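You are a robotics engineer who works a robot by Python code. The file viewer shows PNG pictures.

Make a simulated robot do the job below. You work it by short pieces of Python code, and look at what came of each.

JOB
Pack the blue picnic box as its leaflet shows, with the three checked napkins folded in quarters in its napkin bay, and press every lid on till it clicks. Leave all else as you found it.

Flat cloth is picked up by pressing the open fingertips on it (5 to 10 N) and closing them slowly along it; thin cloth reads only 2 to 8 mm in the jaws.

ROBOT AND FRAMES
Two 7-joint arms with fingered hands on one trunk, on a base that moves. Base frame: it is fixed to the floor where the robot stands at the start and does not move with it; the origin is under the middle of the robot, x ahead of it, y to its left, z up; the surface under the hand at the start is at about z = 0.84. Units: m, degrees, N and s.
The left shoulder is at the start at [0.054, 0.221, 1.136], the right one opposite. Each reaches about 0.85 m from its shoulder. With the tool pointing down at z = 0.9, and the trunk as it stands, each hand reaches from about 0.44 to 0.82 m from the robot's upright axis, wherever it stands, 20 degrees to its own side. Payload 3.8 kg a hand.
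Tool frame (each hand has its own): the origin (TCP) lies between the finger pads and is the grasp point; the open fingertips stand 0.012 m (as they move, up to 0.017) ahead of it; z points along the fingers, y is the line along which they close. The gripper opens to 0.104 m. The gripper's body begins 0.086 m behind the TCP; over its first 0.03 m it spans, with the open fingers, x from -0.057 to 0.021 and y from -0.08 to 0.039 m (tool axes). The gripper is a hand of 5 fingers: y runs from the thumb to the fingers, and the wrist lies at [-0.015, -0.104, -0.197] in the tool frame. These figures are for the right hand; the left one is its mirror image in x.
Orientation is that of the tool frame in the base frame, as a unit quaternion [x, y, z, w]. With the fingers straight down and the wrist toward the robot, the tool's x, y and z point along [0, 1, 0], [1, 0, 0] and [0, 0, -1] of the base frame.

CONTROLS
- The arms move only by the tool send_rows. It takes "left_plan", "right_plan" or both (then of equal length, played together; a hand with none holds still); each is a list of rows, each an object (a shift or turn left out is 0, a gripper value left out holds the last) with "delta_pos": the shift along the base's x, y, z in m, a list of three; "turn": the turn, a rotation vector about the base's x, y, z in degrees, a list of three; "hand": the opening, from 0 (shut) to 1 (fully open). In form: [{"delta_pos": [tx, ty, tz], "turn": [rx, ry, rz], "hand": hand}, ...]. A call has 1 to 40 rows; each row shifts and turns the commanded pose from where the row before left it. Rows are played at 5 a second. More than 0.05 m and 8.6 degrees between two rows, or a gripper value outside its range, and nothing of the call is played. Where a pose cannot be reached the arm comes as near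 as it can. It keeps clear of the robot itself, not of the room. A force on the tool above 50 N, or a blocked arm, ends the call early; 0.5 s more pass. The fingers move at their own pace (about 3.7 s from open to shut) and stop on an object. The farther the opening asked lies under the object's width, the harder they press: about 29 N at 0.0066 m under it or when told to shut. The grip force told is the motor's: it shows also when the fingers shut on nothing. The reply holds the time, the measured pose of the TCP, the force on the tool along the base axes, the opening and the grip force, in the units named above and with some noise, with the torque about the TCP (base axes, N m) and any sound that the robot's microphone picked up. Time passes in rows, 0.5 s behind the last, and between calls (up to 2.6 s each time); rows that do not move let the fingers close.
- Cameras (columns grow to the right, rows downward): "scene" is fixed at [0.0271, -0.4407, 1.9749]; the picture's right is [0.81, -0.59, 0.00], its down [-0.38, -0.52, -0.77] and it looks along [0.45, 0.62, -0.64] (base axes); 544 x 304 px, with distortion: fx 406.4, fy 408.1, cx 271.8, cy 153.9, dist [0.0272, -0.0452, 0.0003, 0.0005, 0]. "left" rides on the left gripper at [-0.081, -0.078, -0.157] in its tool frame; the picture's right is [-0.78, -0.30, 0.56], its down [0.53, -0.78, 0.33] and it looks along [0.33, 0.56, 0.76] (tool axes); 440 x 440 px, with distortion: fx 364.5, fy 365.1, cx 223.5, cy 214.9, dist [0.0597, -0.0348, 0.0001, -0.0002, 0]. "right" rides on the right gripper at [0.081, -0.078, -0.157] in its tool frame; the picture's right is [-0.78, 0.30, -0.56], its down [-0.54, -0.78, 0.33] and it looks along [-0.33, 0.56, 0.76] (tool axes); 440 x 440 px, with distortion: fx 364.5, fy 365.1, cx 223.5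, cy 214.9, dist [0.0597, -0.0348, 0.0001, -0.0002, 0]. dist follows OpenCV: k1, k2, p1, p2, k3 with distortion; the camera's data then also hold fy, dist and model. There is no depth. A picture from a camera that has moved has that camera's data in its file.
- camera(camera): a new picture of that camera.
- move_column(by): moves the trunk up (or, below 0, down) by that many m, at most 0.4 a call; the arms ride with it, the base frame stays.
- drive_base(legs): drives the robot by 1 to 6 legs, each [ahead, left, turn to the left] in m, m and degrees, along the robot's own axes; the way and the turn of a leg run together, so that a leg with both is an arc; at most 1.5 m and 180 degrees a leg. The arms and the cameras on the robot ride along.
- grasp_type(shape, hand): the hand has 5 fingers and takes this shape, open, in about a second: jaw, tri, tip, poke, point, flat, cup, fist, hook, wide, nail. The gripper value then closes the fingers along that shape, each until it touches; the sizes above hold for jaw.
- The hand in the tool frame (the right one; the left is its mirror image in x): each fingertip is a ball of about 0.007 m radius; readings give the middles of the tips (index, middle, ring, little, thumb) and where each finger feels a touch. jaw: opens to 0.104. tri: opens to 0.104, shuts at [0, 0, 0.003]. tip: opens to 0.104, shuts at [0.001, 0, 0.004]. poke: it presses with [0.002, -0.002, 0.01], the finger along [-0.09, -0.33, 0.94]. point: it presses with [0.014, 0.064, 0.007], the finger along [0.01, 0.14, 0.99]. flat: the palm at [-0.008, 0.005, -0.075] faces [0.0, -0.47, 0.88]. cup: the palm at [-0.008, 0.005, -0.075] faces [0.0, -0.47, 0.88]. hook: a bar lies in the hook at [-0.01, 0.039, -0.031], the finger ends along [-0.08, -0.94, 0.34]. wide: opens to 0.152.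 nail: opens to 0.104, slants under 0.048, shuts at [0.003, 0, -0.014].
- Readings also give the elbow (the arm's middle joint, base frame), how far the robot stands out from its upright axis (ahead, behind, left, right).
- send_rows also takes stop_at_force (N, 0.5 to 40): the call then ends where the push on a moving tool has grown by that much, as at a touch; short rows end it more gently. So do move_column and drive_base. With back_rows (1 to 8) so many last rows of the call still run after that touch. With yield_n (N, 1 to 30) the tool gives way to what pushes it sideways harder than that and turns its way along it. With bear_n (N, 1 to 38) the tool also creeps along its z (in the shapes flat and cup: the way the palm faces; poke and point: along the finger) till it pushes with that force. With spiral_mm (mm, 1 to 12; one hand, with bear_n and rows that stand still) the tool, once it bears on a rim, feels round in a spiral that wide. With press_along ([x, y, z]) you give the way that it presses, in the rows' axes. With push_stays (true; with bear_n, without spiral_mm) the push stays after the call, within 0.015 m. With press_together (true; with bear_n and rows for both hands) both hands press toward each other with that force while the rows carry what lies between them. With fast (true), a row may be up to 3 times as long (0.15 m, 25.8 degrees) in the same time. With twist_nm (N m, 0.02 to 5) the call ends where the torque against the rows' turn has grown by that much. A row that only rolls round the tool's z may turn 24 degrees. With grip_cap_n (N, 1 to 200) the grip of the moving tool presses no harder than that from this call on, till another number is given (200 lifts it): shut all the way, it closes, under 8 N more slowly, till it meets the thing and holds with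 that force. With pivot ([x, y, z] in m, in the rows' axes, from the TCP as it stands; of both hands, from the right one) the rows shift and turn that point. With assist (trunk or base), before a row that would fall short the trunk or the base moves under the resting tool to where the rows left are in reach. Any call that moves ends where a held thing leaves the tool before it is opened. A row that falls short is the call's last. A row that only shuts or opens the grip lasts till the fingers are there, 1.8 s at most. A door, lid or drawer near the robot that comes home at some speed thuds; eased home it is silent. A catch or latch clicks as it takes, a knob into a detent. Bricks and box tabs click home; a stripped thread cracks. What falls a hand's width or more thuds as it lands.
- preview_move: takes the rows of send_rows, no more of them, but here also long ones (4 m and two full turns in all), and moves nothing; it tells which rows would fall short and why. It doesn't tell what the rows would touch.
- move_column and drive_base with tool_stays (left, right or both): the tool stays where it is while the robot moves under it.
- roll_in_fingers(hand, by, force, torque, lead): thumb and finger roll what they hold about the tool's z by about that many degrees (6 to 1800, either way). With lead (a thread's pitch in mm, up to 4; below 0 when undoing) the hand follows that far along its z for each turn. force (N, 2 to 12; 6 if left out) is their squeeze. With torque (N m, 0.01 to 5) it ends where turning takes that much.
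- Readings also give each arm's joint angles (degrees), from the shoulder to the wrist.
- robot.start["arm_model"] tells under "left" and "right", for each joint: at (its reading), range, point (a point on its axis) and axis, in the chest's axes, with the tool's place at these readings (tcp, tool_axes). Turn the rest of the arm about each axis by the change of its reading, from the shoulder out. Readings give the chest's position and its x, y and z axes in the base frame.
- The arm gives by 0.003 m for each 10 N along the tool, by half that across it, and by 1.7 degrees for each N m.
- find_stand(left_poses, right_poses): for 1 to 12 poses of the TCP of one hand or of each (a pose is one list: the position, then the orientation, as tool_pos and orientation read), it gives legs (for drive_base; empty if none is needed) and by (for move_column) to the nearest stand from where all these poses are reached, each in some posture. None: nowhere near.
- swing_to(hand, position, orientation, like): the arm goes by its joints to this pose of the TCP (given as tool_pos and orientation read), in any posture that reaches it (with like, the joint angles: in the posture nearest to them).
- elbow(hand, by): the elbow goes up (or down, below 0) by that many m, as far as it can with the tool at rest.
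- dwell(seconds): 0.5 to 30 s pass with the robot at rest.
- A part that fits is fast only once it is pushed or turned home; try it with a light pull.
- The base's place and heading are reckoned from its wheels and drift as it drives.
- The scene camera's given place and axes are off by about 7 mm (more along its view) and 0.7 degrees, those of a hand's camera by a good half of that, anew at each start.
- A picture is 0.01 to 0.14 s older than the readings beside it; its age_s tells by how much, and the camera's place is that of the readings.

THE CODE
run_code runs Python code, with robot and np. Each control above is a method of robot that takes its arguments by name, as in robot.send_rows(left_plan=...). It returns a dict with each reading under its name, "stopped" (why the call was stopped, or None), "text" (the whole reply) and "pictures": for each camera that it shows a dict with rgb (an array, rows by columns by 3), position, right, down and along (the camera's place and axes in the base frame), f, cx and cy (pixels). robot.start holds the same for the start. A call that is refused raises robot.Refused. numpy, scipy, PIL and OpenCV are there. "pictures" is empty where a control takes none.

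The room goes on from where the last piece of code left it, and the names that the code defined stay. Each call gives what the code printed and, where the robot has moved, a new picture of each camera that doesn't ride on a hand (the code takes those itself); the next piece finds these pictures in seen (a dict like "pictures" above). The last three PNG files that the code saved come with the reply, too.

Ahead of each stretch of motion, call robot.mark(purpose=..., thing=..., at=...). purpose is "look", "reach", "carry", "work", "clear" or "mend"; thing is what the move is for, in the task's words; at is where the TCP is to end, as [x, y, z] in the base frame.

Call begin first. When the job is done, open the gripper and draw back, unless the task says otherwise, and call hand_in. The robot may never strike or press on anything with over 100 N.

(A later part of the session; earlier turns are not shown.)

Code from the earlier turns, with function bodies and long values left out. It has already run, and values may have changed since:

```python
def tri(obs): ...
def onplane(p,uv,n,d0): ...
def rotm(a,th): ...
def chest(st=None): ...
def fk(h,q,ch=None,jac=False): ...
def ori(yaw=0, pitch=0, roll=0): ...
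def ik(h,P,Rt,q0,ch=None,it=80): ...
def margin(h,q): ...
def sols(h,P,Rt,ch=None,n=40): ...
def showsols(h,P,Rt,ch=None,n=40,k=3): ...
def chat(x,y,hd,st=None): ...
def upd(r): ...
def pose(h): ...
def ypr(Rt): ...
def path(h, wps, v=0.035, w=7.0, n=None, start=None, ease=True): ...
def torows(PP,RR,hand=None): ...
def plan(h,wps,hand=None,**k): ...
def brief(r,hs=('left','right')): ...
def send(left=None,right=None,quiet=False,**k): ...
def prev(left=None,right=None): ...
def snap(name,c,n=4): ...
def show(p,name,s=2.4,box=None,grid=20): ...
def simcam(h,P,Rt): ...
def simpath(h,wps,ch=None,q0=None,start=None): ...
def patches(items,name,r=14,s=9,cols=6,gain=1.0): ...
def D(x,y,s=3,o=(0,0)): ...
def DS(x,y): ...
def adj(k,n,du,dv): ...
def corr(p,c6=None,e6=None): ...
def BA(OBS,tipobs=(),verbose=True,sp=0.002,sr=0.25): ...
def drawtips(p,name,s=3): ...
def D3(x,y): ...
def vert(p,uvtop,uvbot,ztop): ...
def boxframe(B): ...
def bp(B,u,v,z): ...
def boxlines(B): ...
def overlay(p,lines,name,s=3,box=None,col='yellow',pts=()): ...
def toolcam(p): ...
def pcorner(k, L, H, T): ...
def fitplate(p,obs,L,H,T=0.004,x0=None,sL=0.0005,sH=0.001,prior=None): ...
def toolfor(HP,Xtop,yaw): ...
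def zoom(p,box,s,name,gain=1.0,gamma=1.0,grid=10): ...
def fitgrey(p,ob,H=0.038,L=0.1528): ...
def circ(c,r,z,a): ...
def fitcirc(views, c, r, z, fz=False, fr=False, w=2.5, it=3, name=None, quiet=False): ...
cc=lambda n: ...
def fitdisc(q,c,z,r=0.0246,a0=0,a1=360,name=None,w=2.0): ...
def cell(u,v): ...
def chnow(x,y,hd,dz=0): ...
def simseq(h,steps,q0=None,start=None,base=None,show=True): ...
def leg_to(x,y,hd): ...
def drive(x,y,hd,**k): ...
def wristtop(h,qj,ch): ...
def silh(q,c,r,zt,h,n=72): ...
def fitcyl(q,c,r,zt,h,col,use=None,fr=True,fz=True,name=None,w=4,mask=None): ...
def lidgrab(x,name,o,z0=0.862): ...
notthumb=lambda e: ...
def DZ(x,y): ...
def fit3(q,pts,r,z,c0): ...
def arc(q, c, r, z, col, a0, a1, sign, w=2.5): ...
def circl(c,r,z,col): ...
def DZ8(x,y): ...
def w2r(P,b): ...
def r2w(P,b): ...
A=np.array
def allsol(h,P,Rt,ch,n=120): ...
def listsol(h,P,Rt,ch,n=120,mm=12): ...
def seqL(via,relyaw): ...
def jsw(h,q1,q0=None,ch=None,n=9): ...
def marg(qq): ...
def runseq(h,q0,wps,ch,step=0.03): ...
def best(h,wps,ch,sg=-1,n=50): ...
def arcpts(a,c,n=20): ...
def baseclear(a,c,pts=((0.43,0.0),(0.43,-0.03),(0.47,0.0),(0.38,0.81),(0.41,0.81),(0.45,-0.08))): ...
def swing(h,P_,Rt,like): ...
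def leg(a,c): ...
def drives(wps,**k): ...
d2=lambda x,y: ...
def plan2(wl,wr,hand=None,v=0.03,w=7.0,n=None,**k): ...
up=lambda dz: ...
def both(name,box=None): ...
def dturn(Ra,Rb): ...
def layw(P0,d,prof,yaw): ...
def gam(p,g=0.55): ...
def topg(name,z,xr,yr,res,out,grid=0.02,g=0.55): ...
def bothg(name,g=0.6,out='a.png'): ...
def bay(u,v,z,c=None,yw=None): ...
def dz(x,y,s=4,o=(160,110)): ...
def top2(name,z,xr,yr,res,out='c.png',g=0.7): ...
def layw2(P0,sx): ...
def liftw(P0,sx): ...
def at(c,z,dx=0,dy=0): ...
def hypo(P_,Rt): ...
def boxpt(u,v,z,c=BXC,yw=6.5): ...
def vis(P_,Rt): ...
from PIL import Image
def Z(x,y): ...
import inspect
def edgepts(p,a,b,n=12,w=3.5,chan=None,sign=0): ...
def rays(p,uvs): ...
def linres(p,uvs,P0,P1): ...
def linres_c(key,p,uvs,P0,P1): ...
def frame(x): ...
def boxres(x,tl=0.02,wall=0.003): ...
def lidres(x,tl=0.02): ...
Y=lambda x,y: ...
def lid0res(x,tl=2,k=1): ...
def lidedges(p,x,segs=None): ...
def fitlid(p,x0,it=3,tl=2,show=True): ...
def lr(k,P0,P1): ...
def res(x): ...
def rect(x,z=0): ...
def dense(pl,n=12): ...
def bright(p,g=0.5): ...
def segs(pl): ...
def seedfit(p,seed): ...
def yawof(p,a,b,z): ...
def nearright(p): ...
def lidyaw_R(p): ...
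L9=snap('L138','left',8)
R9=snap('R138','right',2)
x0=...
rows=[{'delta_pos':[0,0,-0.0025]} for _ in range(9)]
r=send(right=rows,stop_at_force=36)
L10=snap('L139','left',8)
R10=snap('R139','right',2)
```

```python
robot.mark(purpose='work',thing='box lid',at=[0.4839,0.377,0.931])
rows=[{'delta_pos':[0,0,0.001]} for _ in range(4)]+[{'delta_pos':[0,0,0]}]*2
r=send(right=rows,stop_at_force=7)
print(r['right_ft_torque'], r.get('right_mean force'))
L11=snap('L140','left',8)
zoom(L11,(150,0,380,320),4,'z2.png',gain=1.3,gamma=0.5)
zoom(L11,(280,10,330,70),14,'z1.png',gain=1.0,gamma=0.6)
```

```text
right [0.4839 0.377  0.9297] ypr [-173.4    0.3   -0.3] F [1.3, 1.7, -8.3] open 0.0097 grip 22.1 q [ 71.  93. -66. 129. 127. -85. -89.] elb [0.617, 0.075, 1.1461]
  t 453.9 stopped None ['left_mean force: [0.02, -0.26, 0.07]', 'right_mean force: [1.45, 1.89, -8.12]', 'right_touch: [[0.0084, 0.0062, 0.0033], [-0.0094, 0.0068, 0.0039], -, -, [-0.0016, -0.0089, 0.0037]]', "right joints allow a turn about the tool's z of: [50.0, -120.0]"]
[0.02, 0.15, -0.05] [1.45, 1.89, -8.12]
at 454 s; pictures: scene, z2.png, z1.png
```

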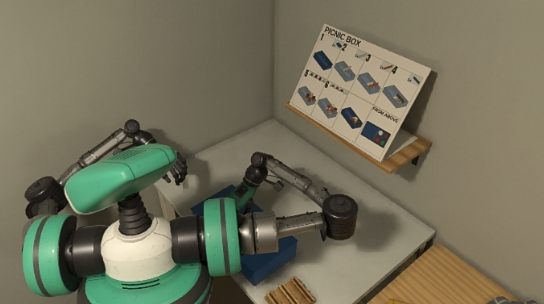

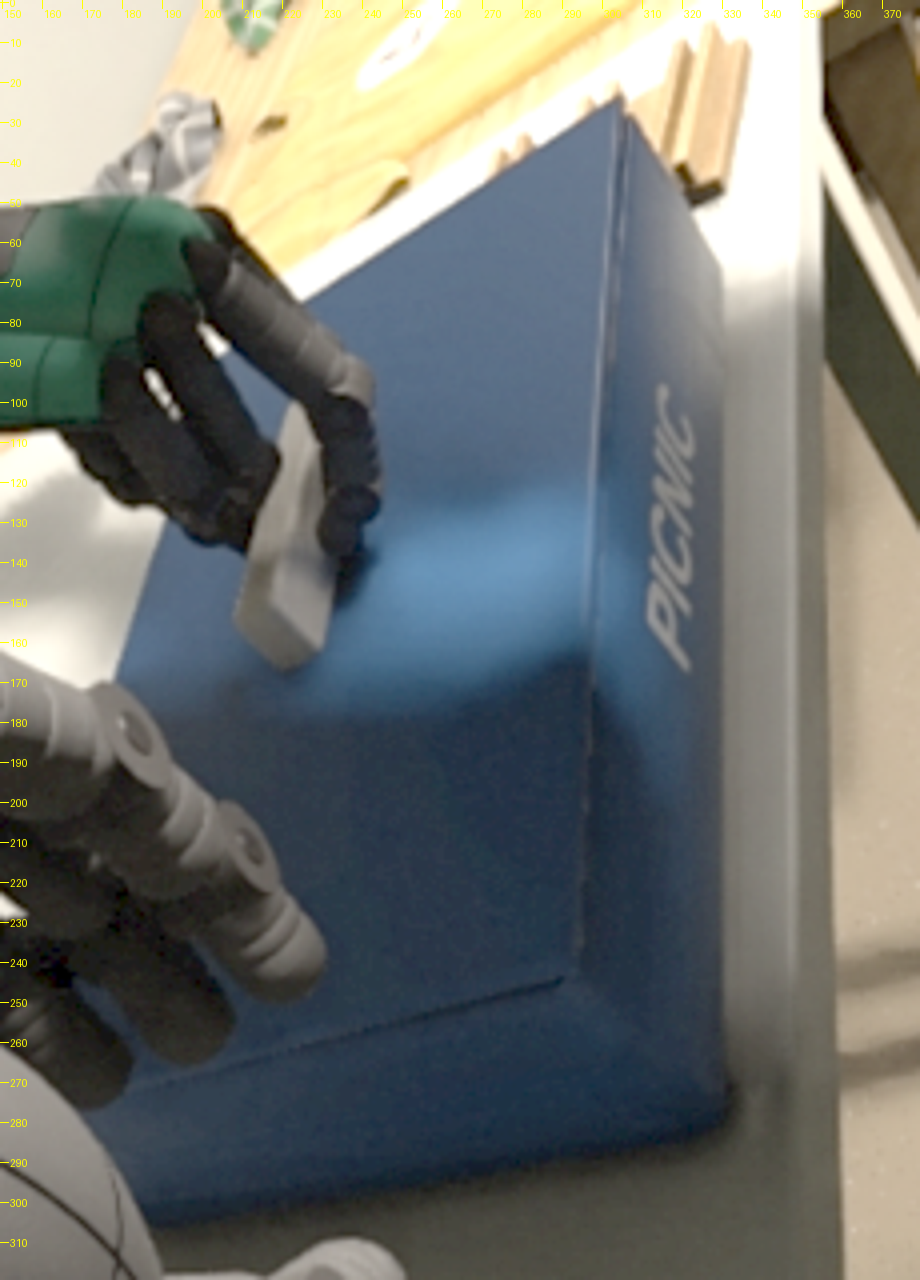

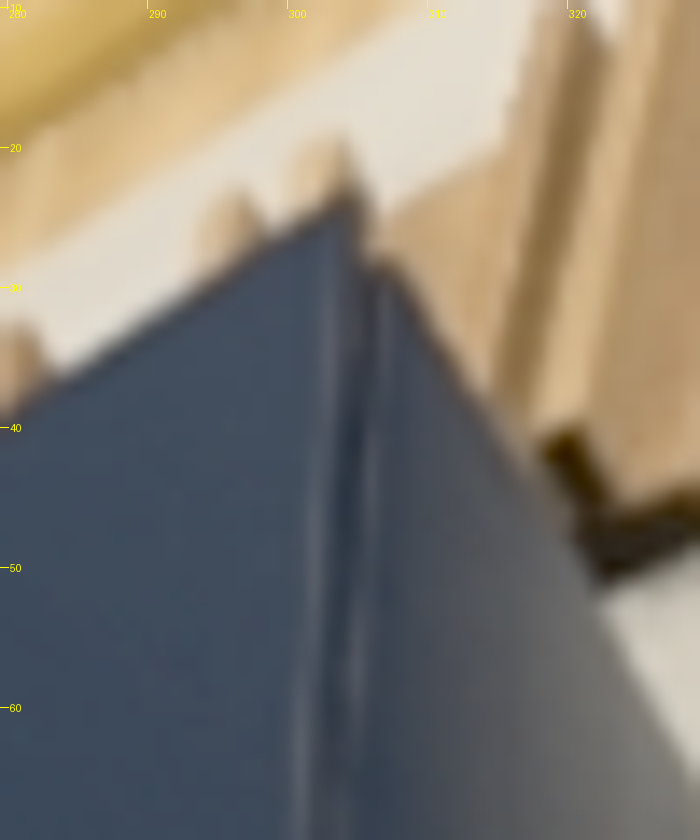

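```python
robot.mark(purpose='clear',thing='box lid',at=[0.56,0.17,1.06])
rows=[{'delta_pos':[0,0,-0.002]},{'delta_pos':[0,0,-0.0015]},{'hand':0.4}]
r=send(right=rows)
Pl,Ml=pose('left'); print(ypr(Ml))
wr=[(A([0.484,0.377,0.985]),ori(186.7)),(A([0.51,0.29,1.04]),ori(160)),(A([0.56,0.17,1.06]),ori(120))]
wl=[(Pl+A([-0.01,0.005,0.02]),Ml),(Pl+A([-0.04,0.015,0.06]),Ml)]
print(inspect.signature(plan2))
rr=plan('right',wr); print(len(rr)); print(prev(right=rr))
```

```text
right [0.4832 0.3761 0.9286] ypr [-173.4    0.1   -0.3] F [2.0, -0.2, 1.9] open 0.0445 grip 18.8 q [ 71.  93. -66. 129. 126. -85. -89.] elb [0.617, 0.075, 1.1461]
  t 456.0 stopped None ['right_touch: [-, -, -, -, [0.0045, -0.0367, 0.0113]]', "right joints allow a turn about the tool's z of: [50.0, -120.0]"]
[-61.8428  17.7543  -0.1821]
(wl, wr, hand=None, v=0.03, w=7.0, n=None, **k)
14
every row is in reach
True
at 456 s; pictures: scene
```

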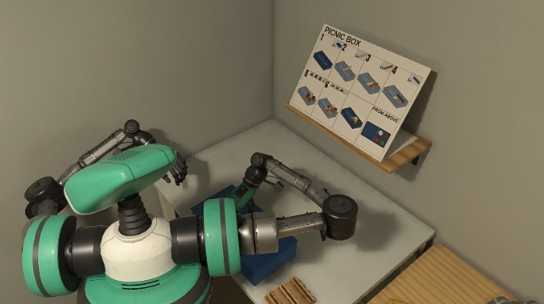

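```python
rl,rr=plan2(wl,wr)
n=len(rr); print(n,len(rl))
for i,(a,b) in enumerate(zip(rl,rr)):
    if i>=3: b['hand']=1.0
    if i>=2: a['hand']=1.0
ok=prev(left=rl,right=rr)
print(np.cumsum([r_['delta_pos'] for r_ in rr],0)[:6].round(3), np.cumsum([r_['turn'] for r_ in rr],0)[:6,2].round(1))
if ok:
    r=send(left=rl,right=rr)
    bothg('141')
    p=snap('S41','scene')
    Image.fromarray(p['rgb'].astype(np.uint8)).resize((1632,912),Image.LANCZOS).save('s.png')
```

```text
14 14
every row is in reach
[[ 0.     0.     0.013]
 [ 0.     0.001  0.039]
 [ 0.001 -0.     0.063]
 [ 0.006 -0.014  0.08 ]
 [ 0.012 -0.039  0.095]
 [ 0.02  -0.066  0.105]] [  0.    0.   -2.1  -8.5 -14.9 -21.3]
left [0.3096 0.6304 1.06  ] ypr [-61.9  17.6  -0.1] F [-0.1, -0.4, -0.4] open 0.0966 grip 0.0 q [ 89.  29. -63.  83. 131. -91. -66.] elb [-0.0441, 0.672, 1.1078]
right [0.5598 0.1701 1.0592] ypr [120.1  -0.1   0.1] F [0.6, -0.2, -0.8] open 0.0964 grip 0.1 q [ 119.  146.  -71.  130.  134. -108.  -57.] elb [0.418, -0.0881, 1.0711]
  t 459.4 stopped None ["left joints allow a turn about the tool's z of: [90.0, -260.0]", "right joints allow a turn about the tool's z of: [20.0, -120.0]"]
at 461 s; pictures: scene, a.png, s.png
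```

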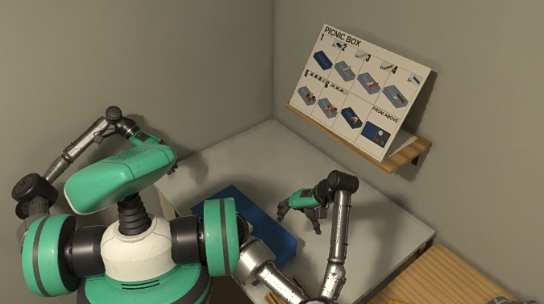

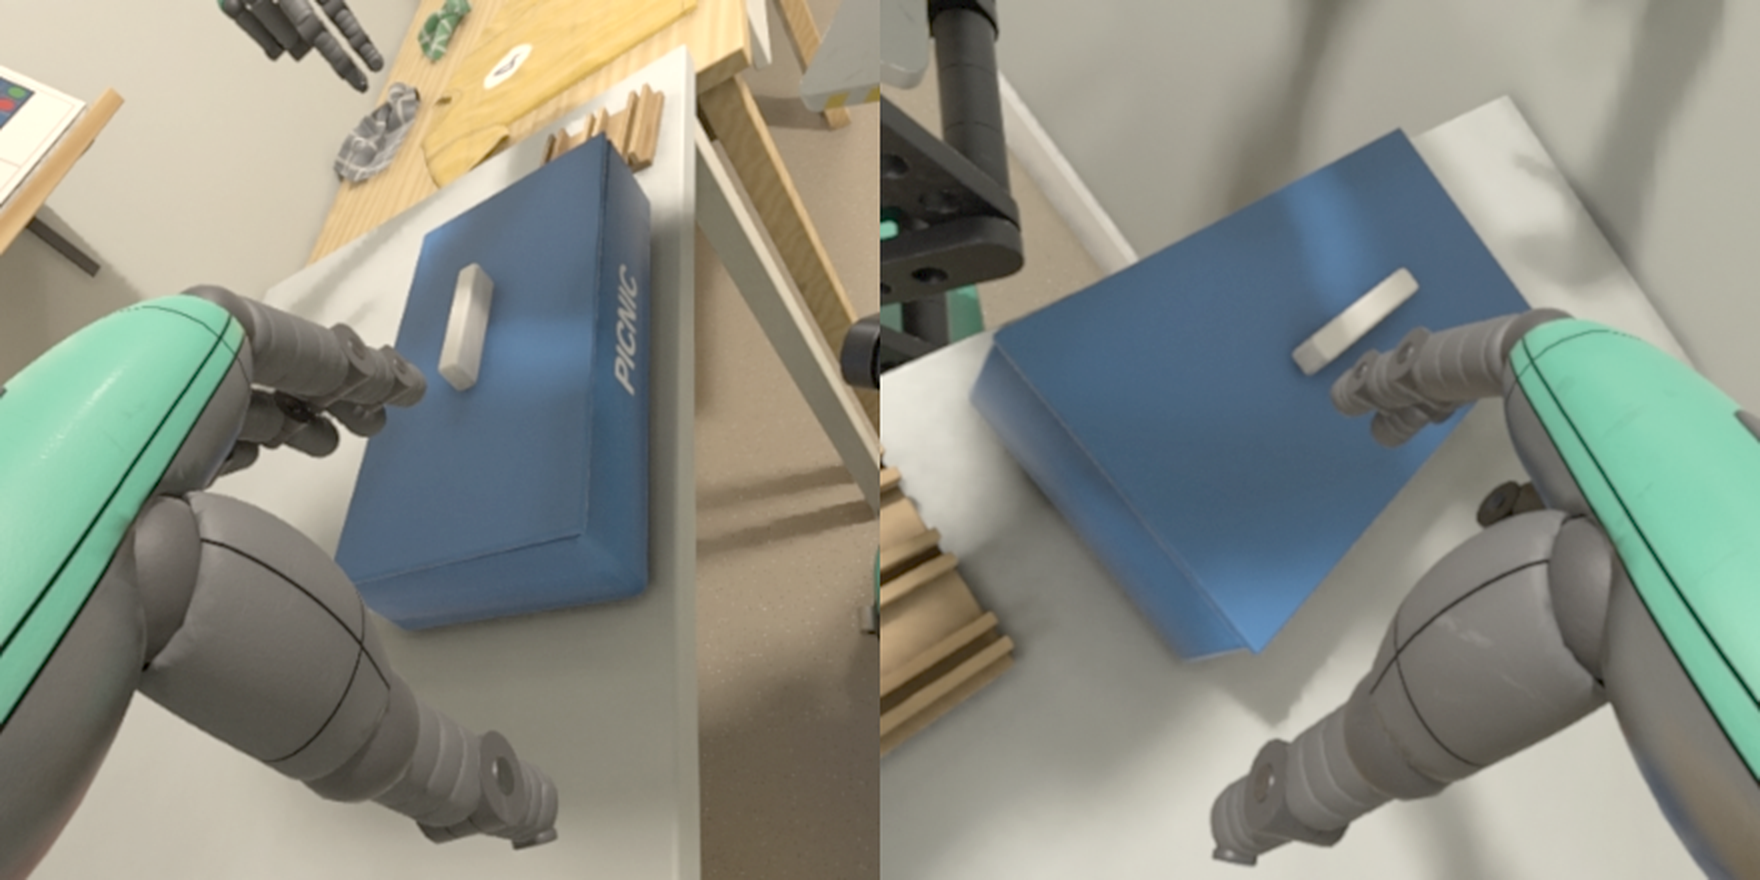

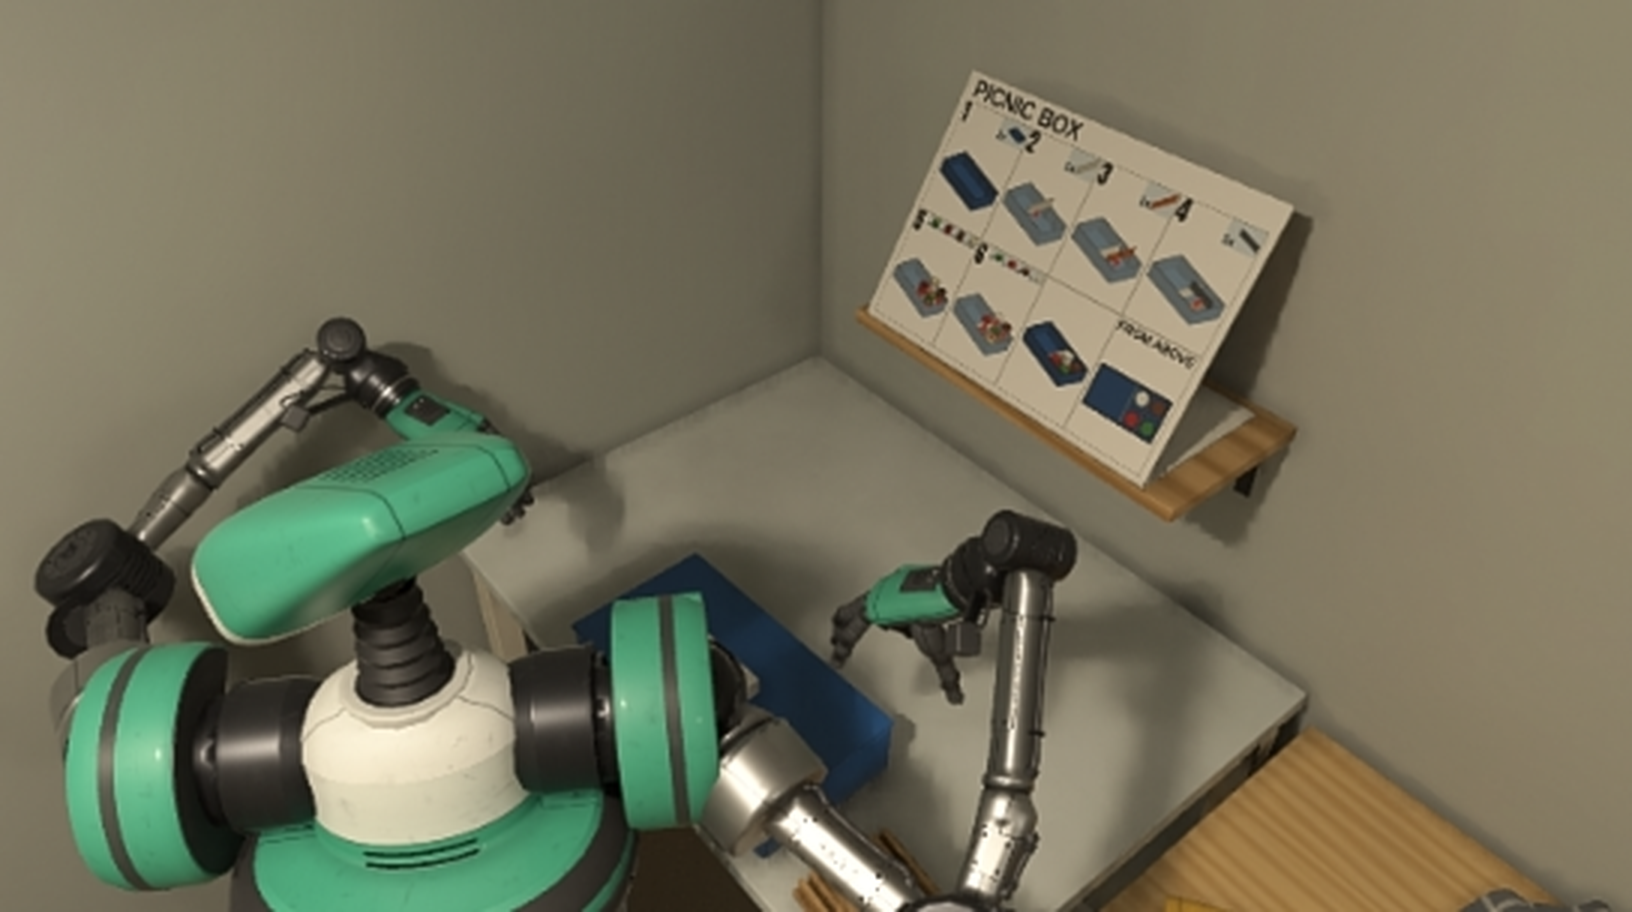

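```python
Rf=snap('R142','right',8); Lf=snap('L142','left',8)
zoom(Rf,(30,150,210,345),6,'z1.png',gain=1.2,gamma=0.6,grid=50)
zoom(Lf,(160,50,340,325),4,'z2.png',gain=1.2,gamma=0.6,grid=50)
# lid top corners, triangulated from the two hand cameras
for nm,ul,ur in (('near-right',d2(603,133),d2(995,338)),('near-left',d2(583,530),d2(1400,129)),('far-right',d2(426,236),d2(1257,654))):
    print(nm,tri([(Lf,ul),(Rf,ur)]))
```

```text
near-right (array([0.4815, 0.2848, 1.0646]), [0.1377, 0.1377])
near-left (array([0.4718, 0.5414, 1.1174]), [0.1995, 0.1995])
far-right (array([0.6034, 0.2651, 1.0674]), [0.1232, 0.1232])
at 464 s; pictures: z1.png, z2.png
```

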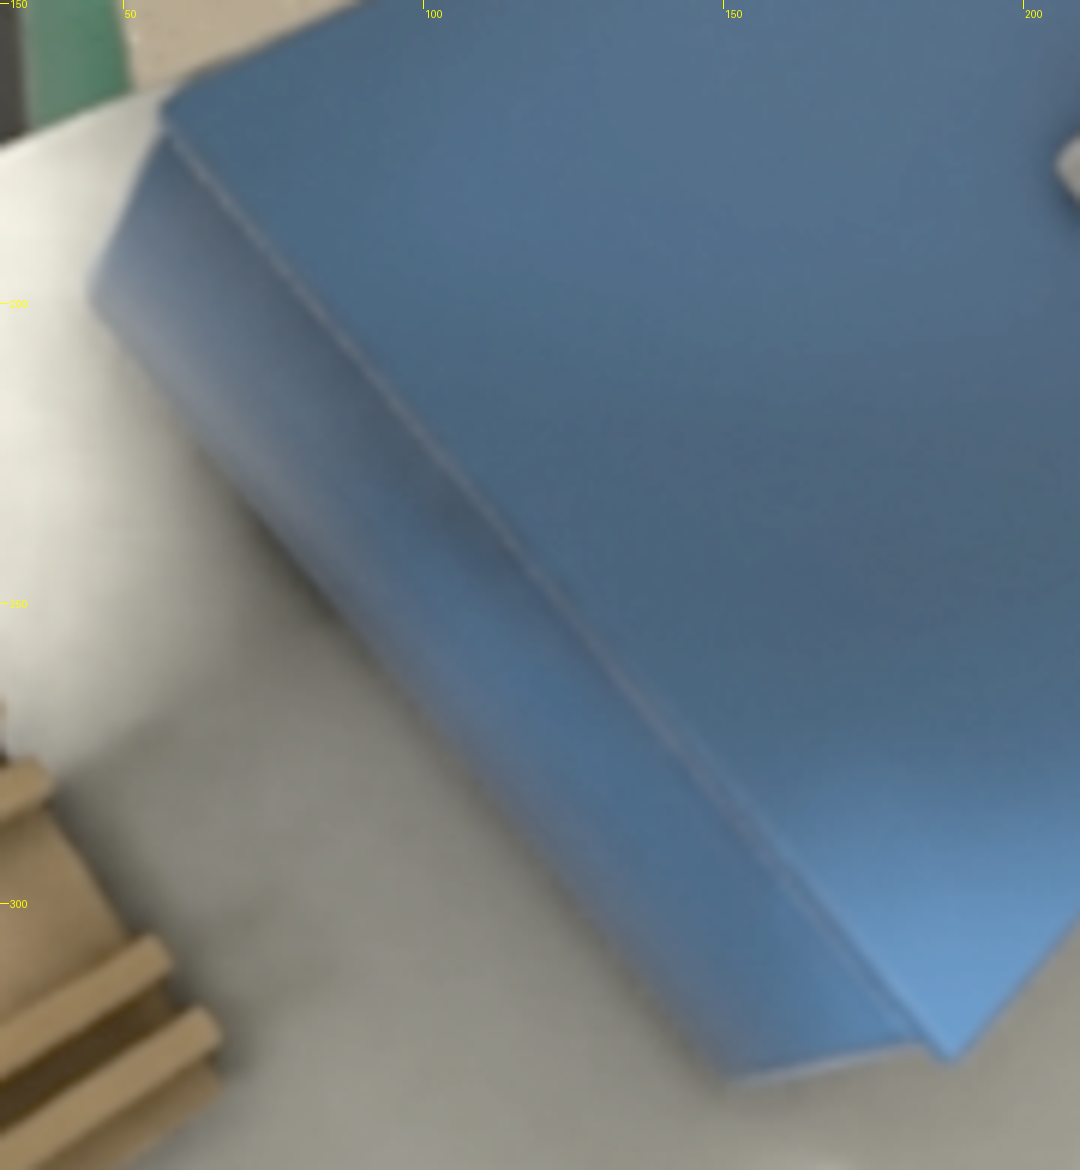

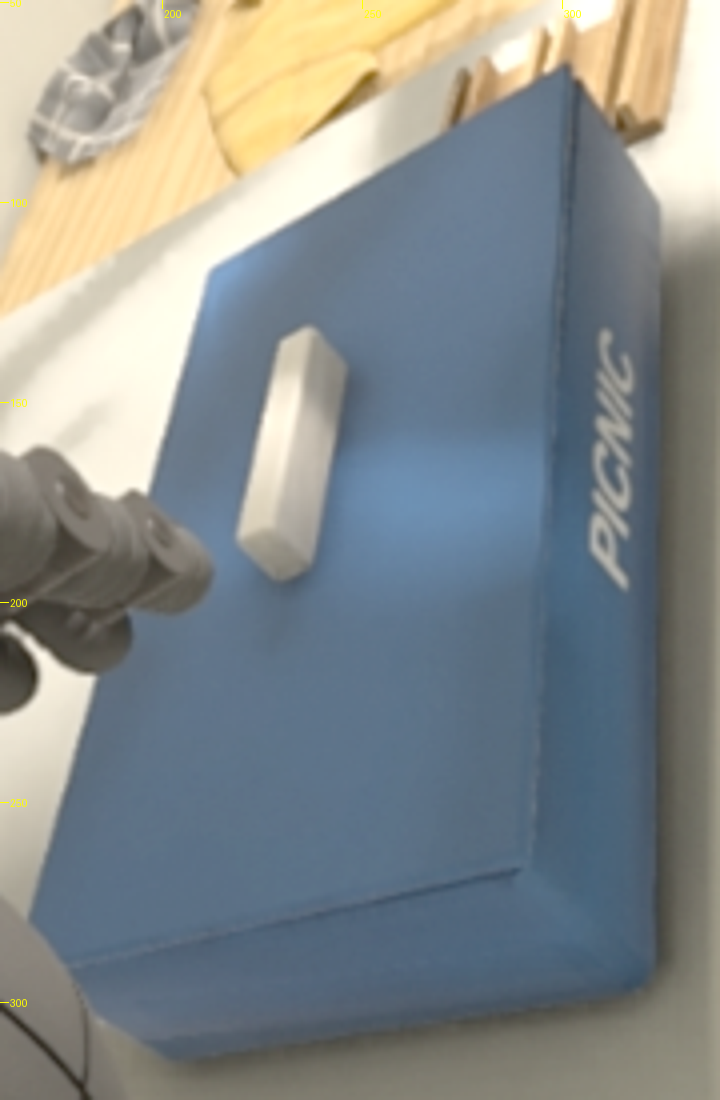

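```python
for nm,ul,ur in (('near-right',dz(567,66,4,(160,50)),dz(160,108,6,(30,150))),('near-left',dz(525,862,4,(160,50)),d2(1400-880,129)),('far-right',dz(210,270,4,(160,50)),dz(952,1062,6,(30,150)))):
    print(nm,tri([(Lf,ul),(Rf,ur)]))
```

```text
near-right (array([0.426 , 0.1856, 0.9209]), [0.0007, 0.0007])
near-left (array([0.3764, 0.5328, 0.9115]), [0.0038, 0.0038])
far-right (array([0.6018, 0.2129, 0.9228]), [0.004, 0.004])
at 464 s; pictures: none, as the robot has not moved
```

Request:
hand_in()

```text
Handed in.
```

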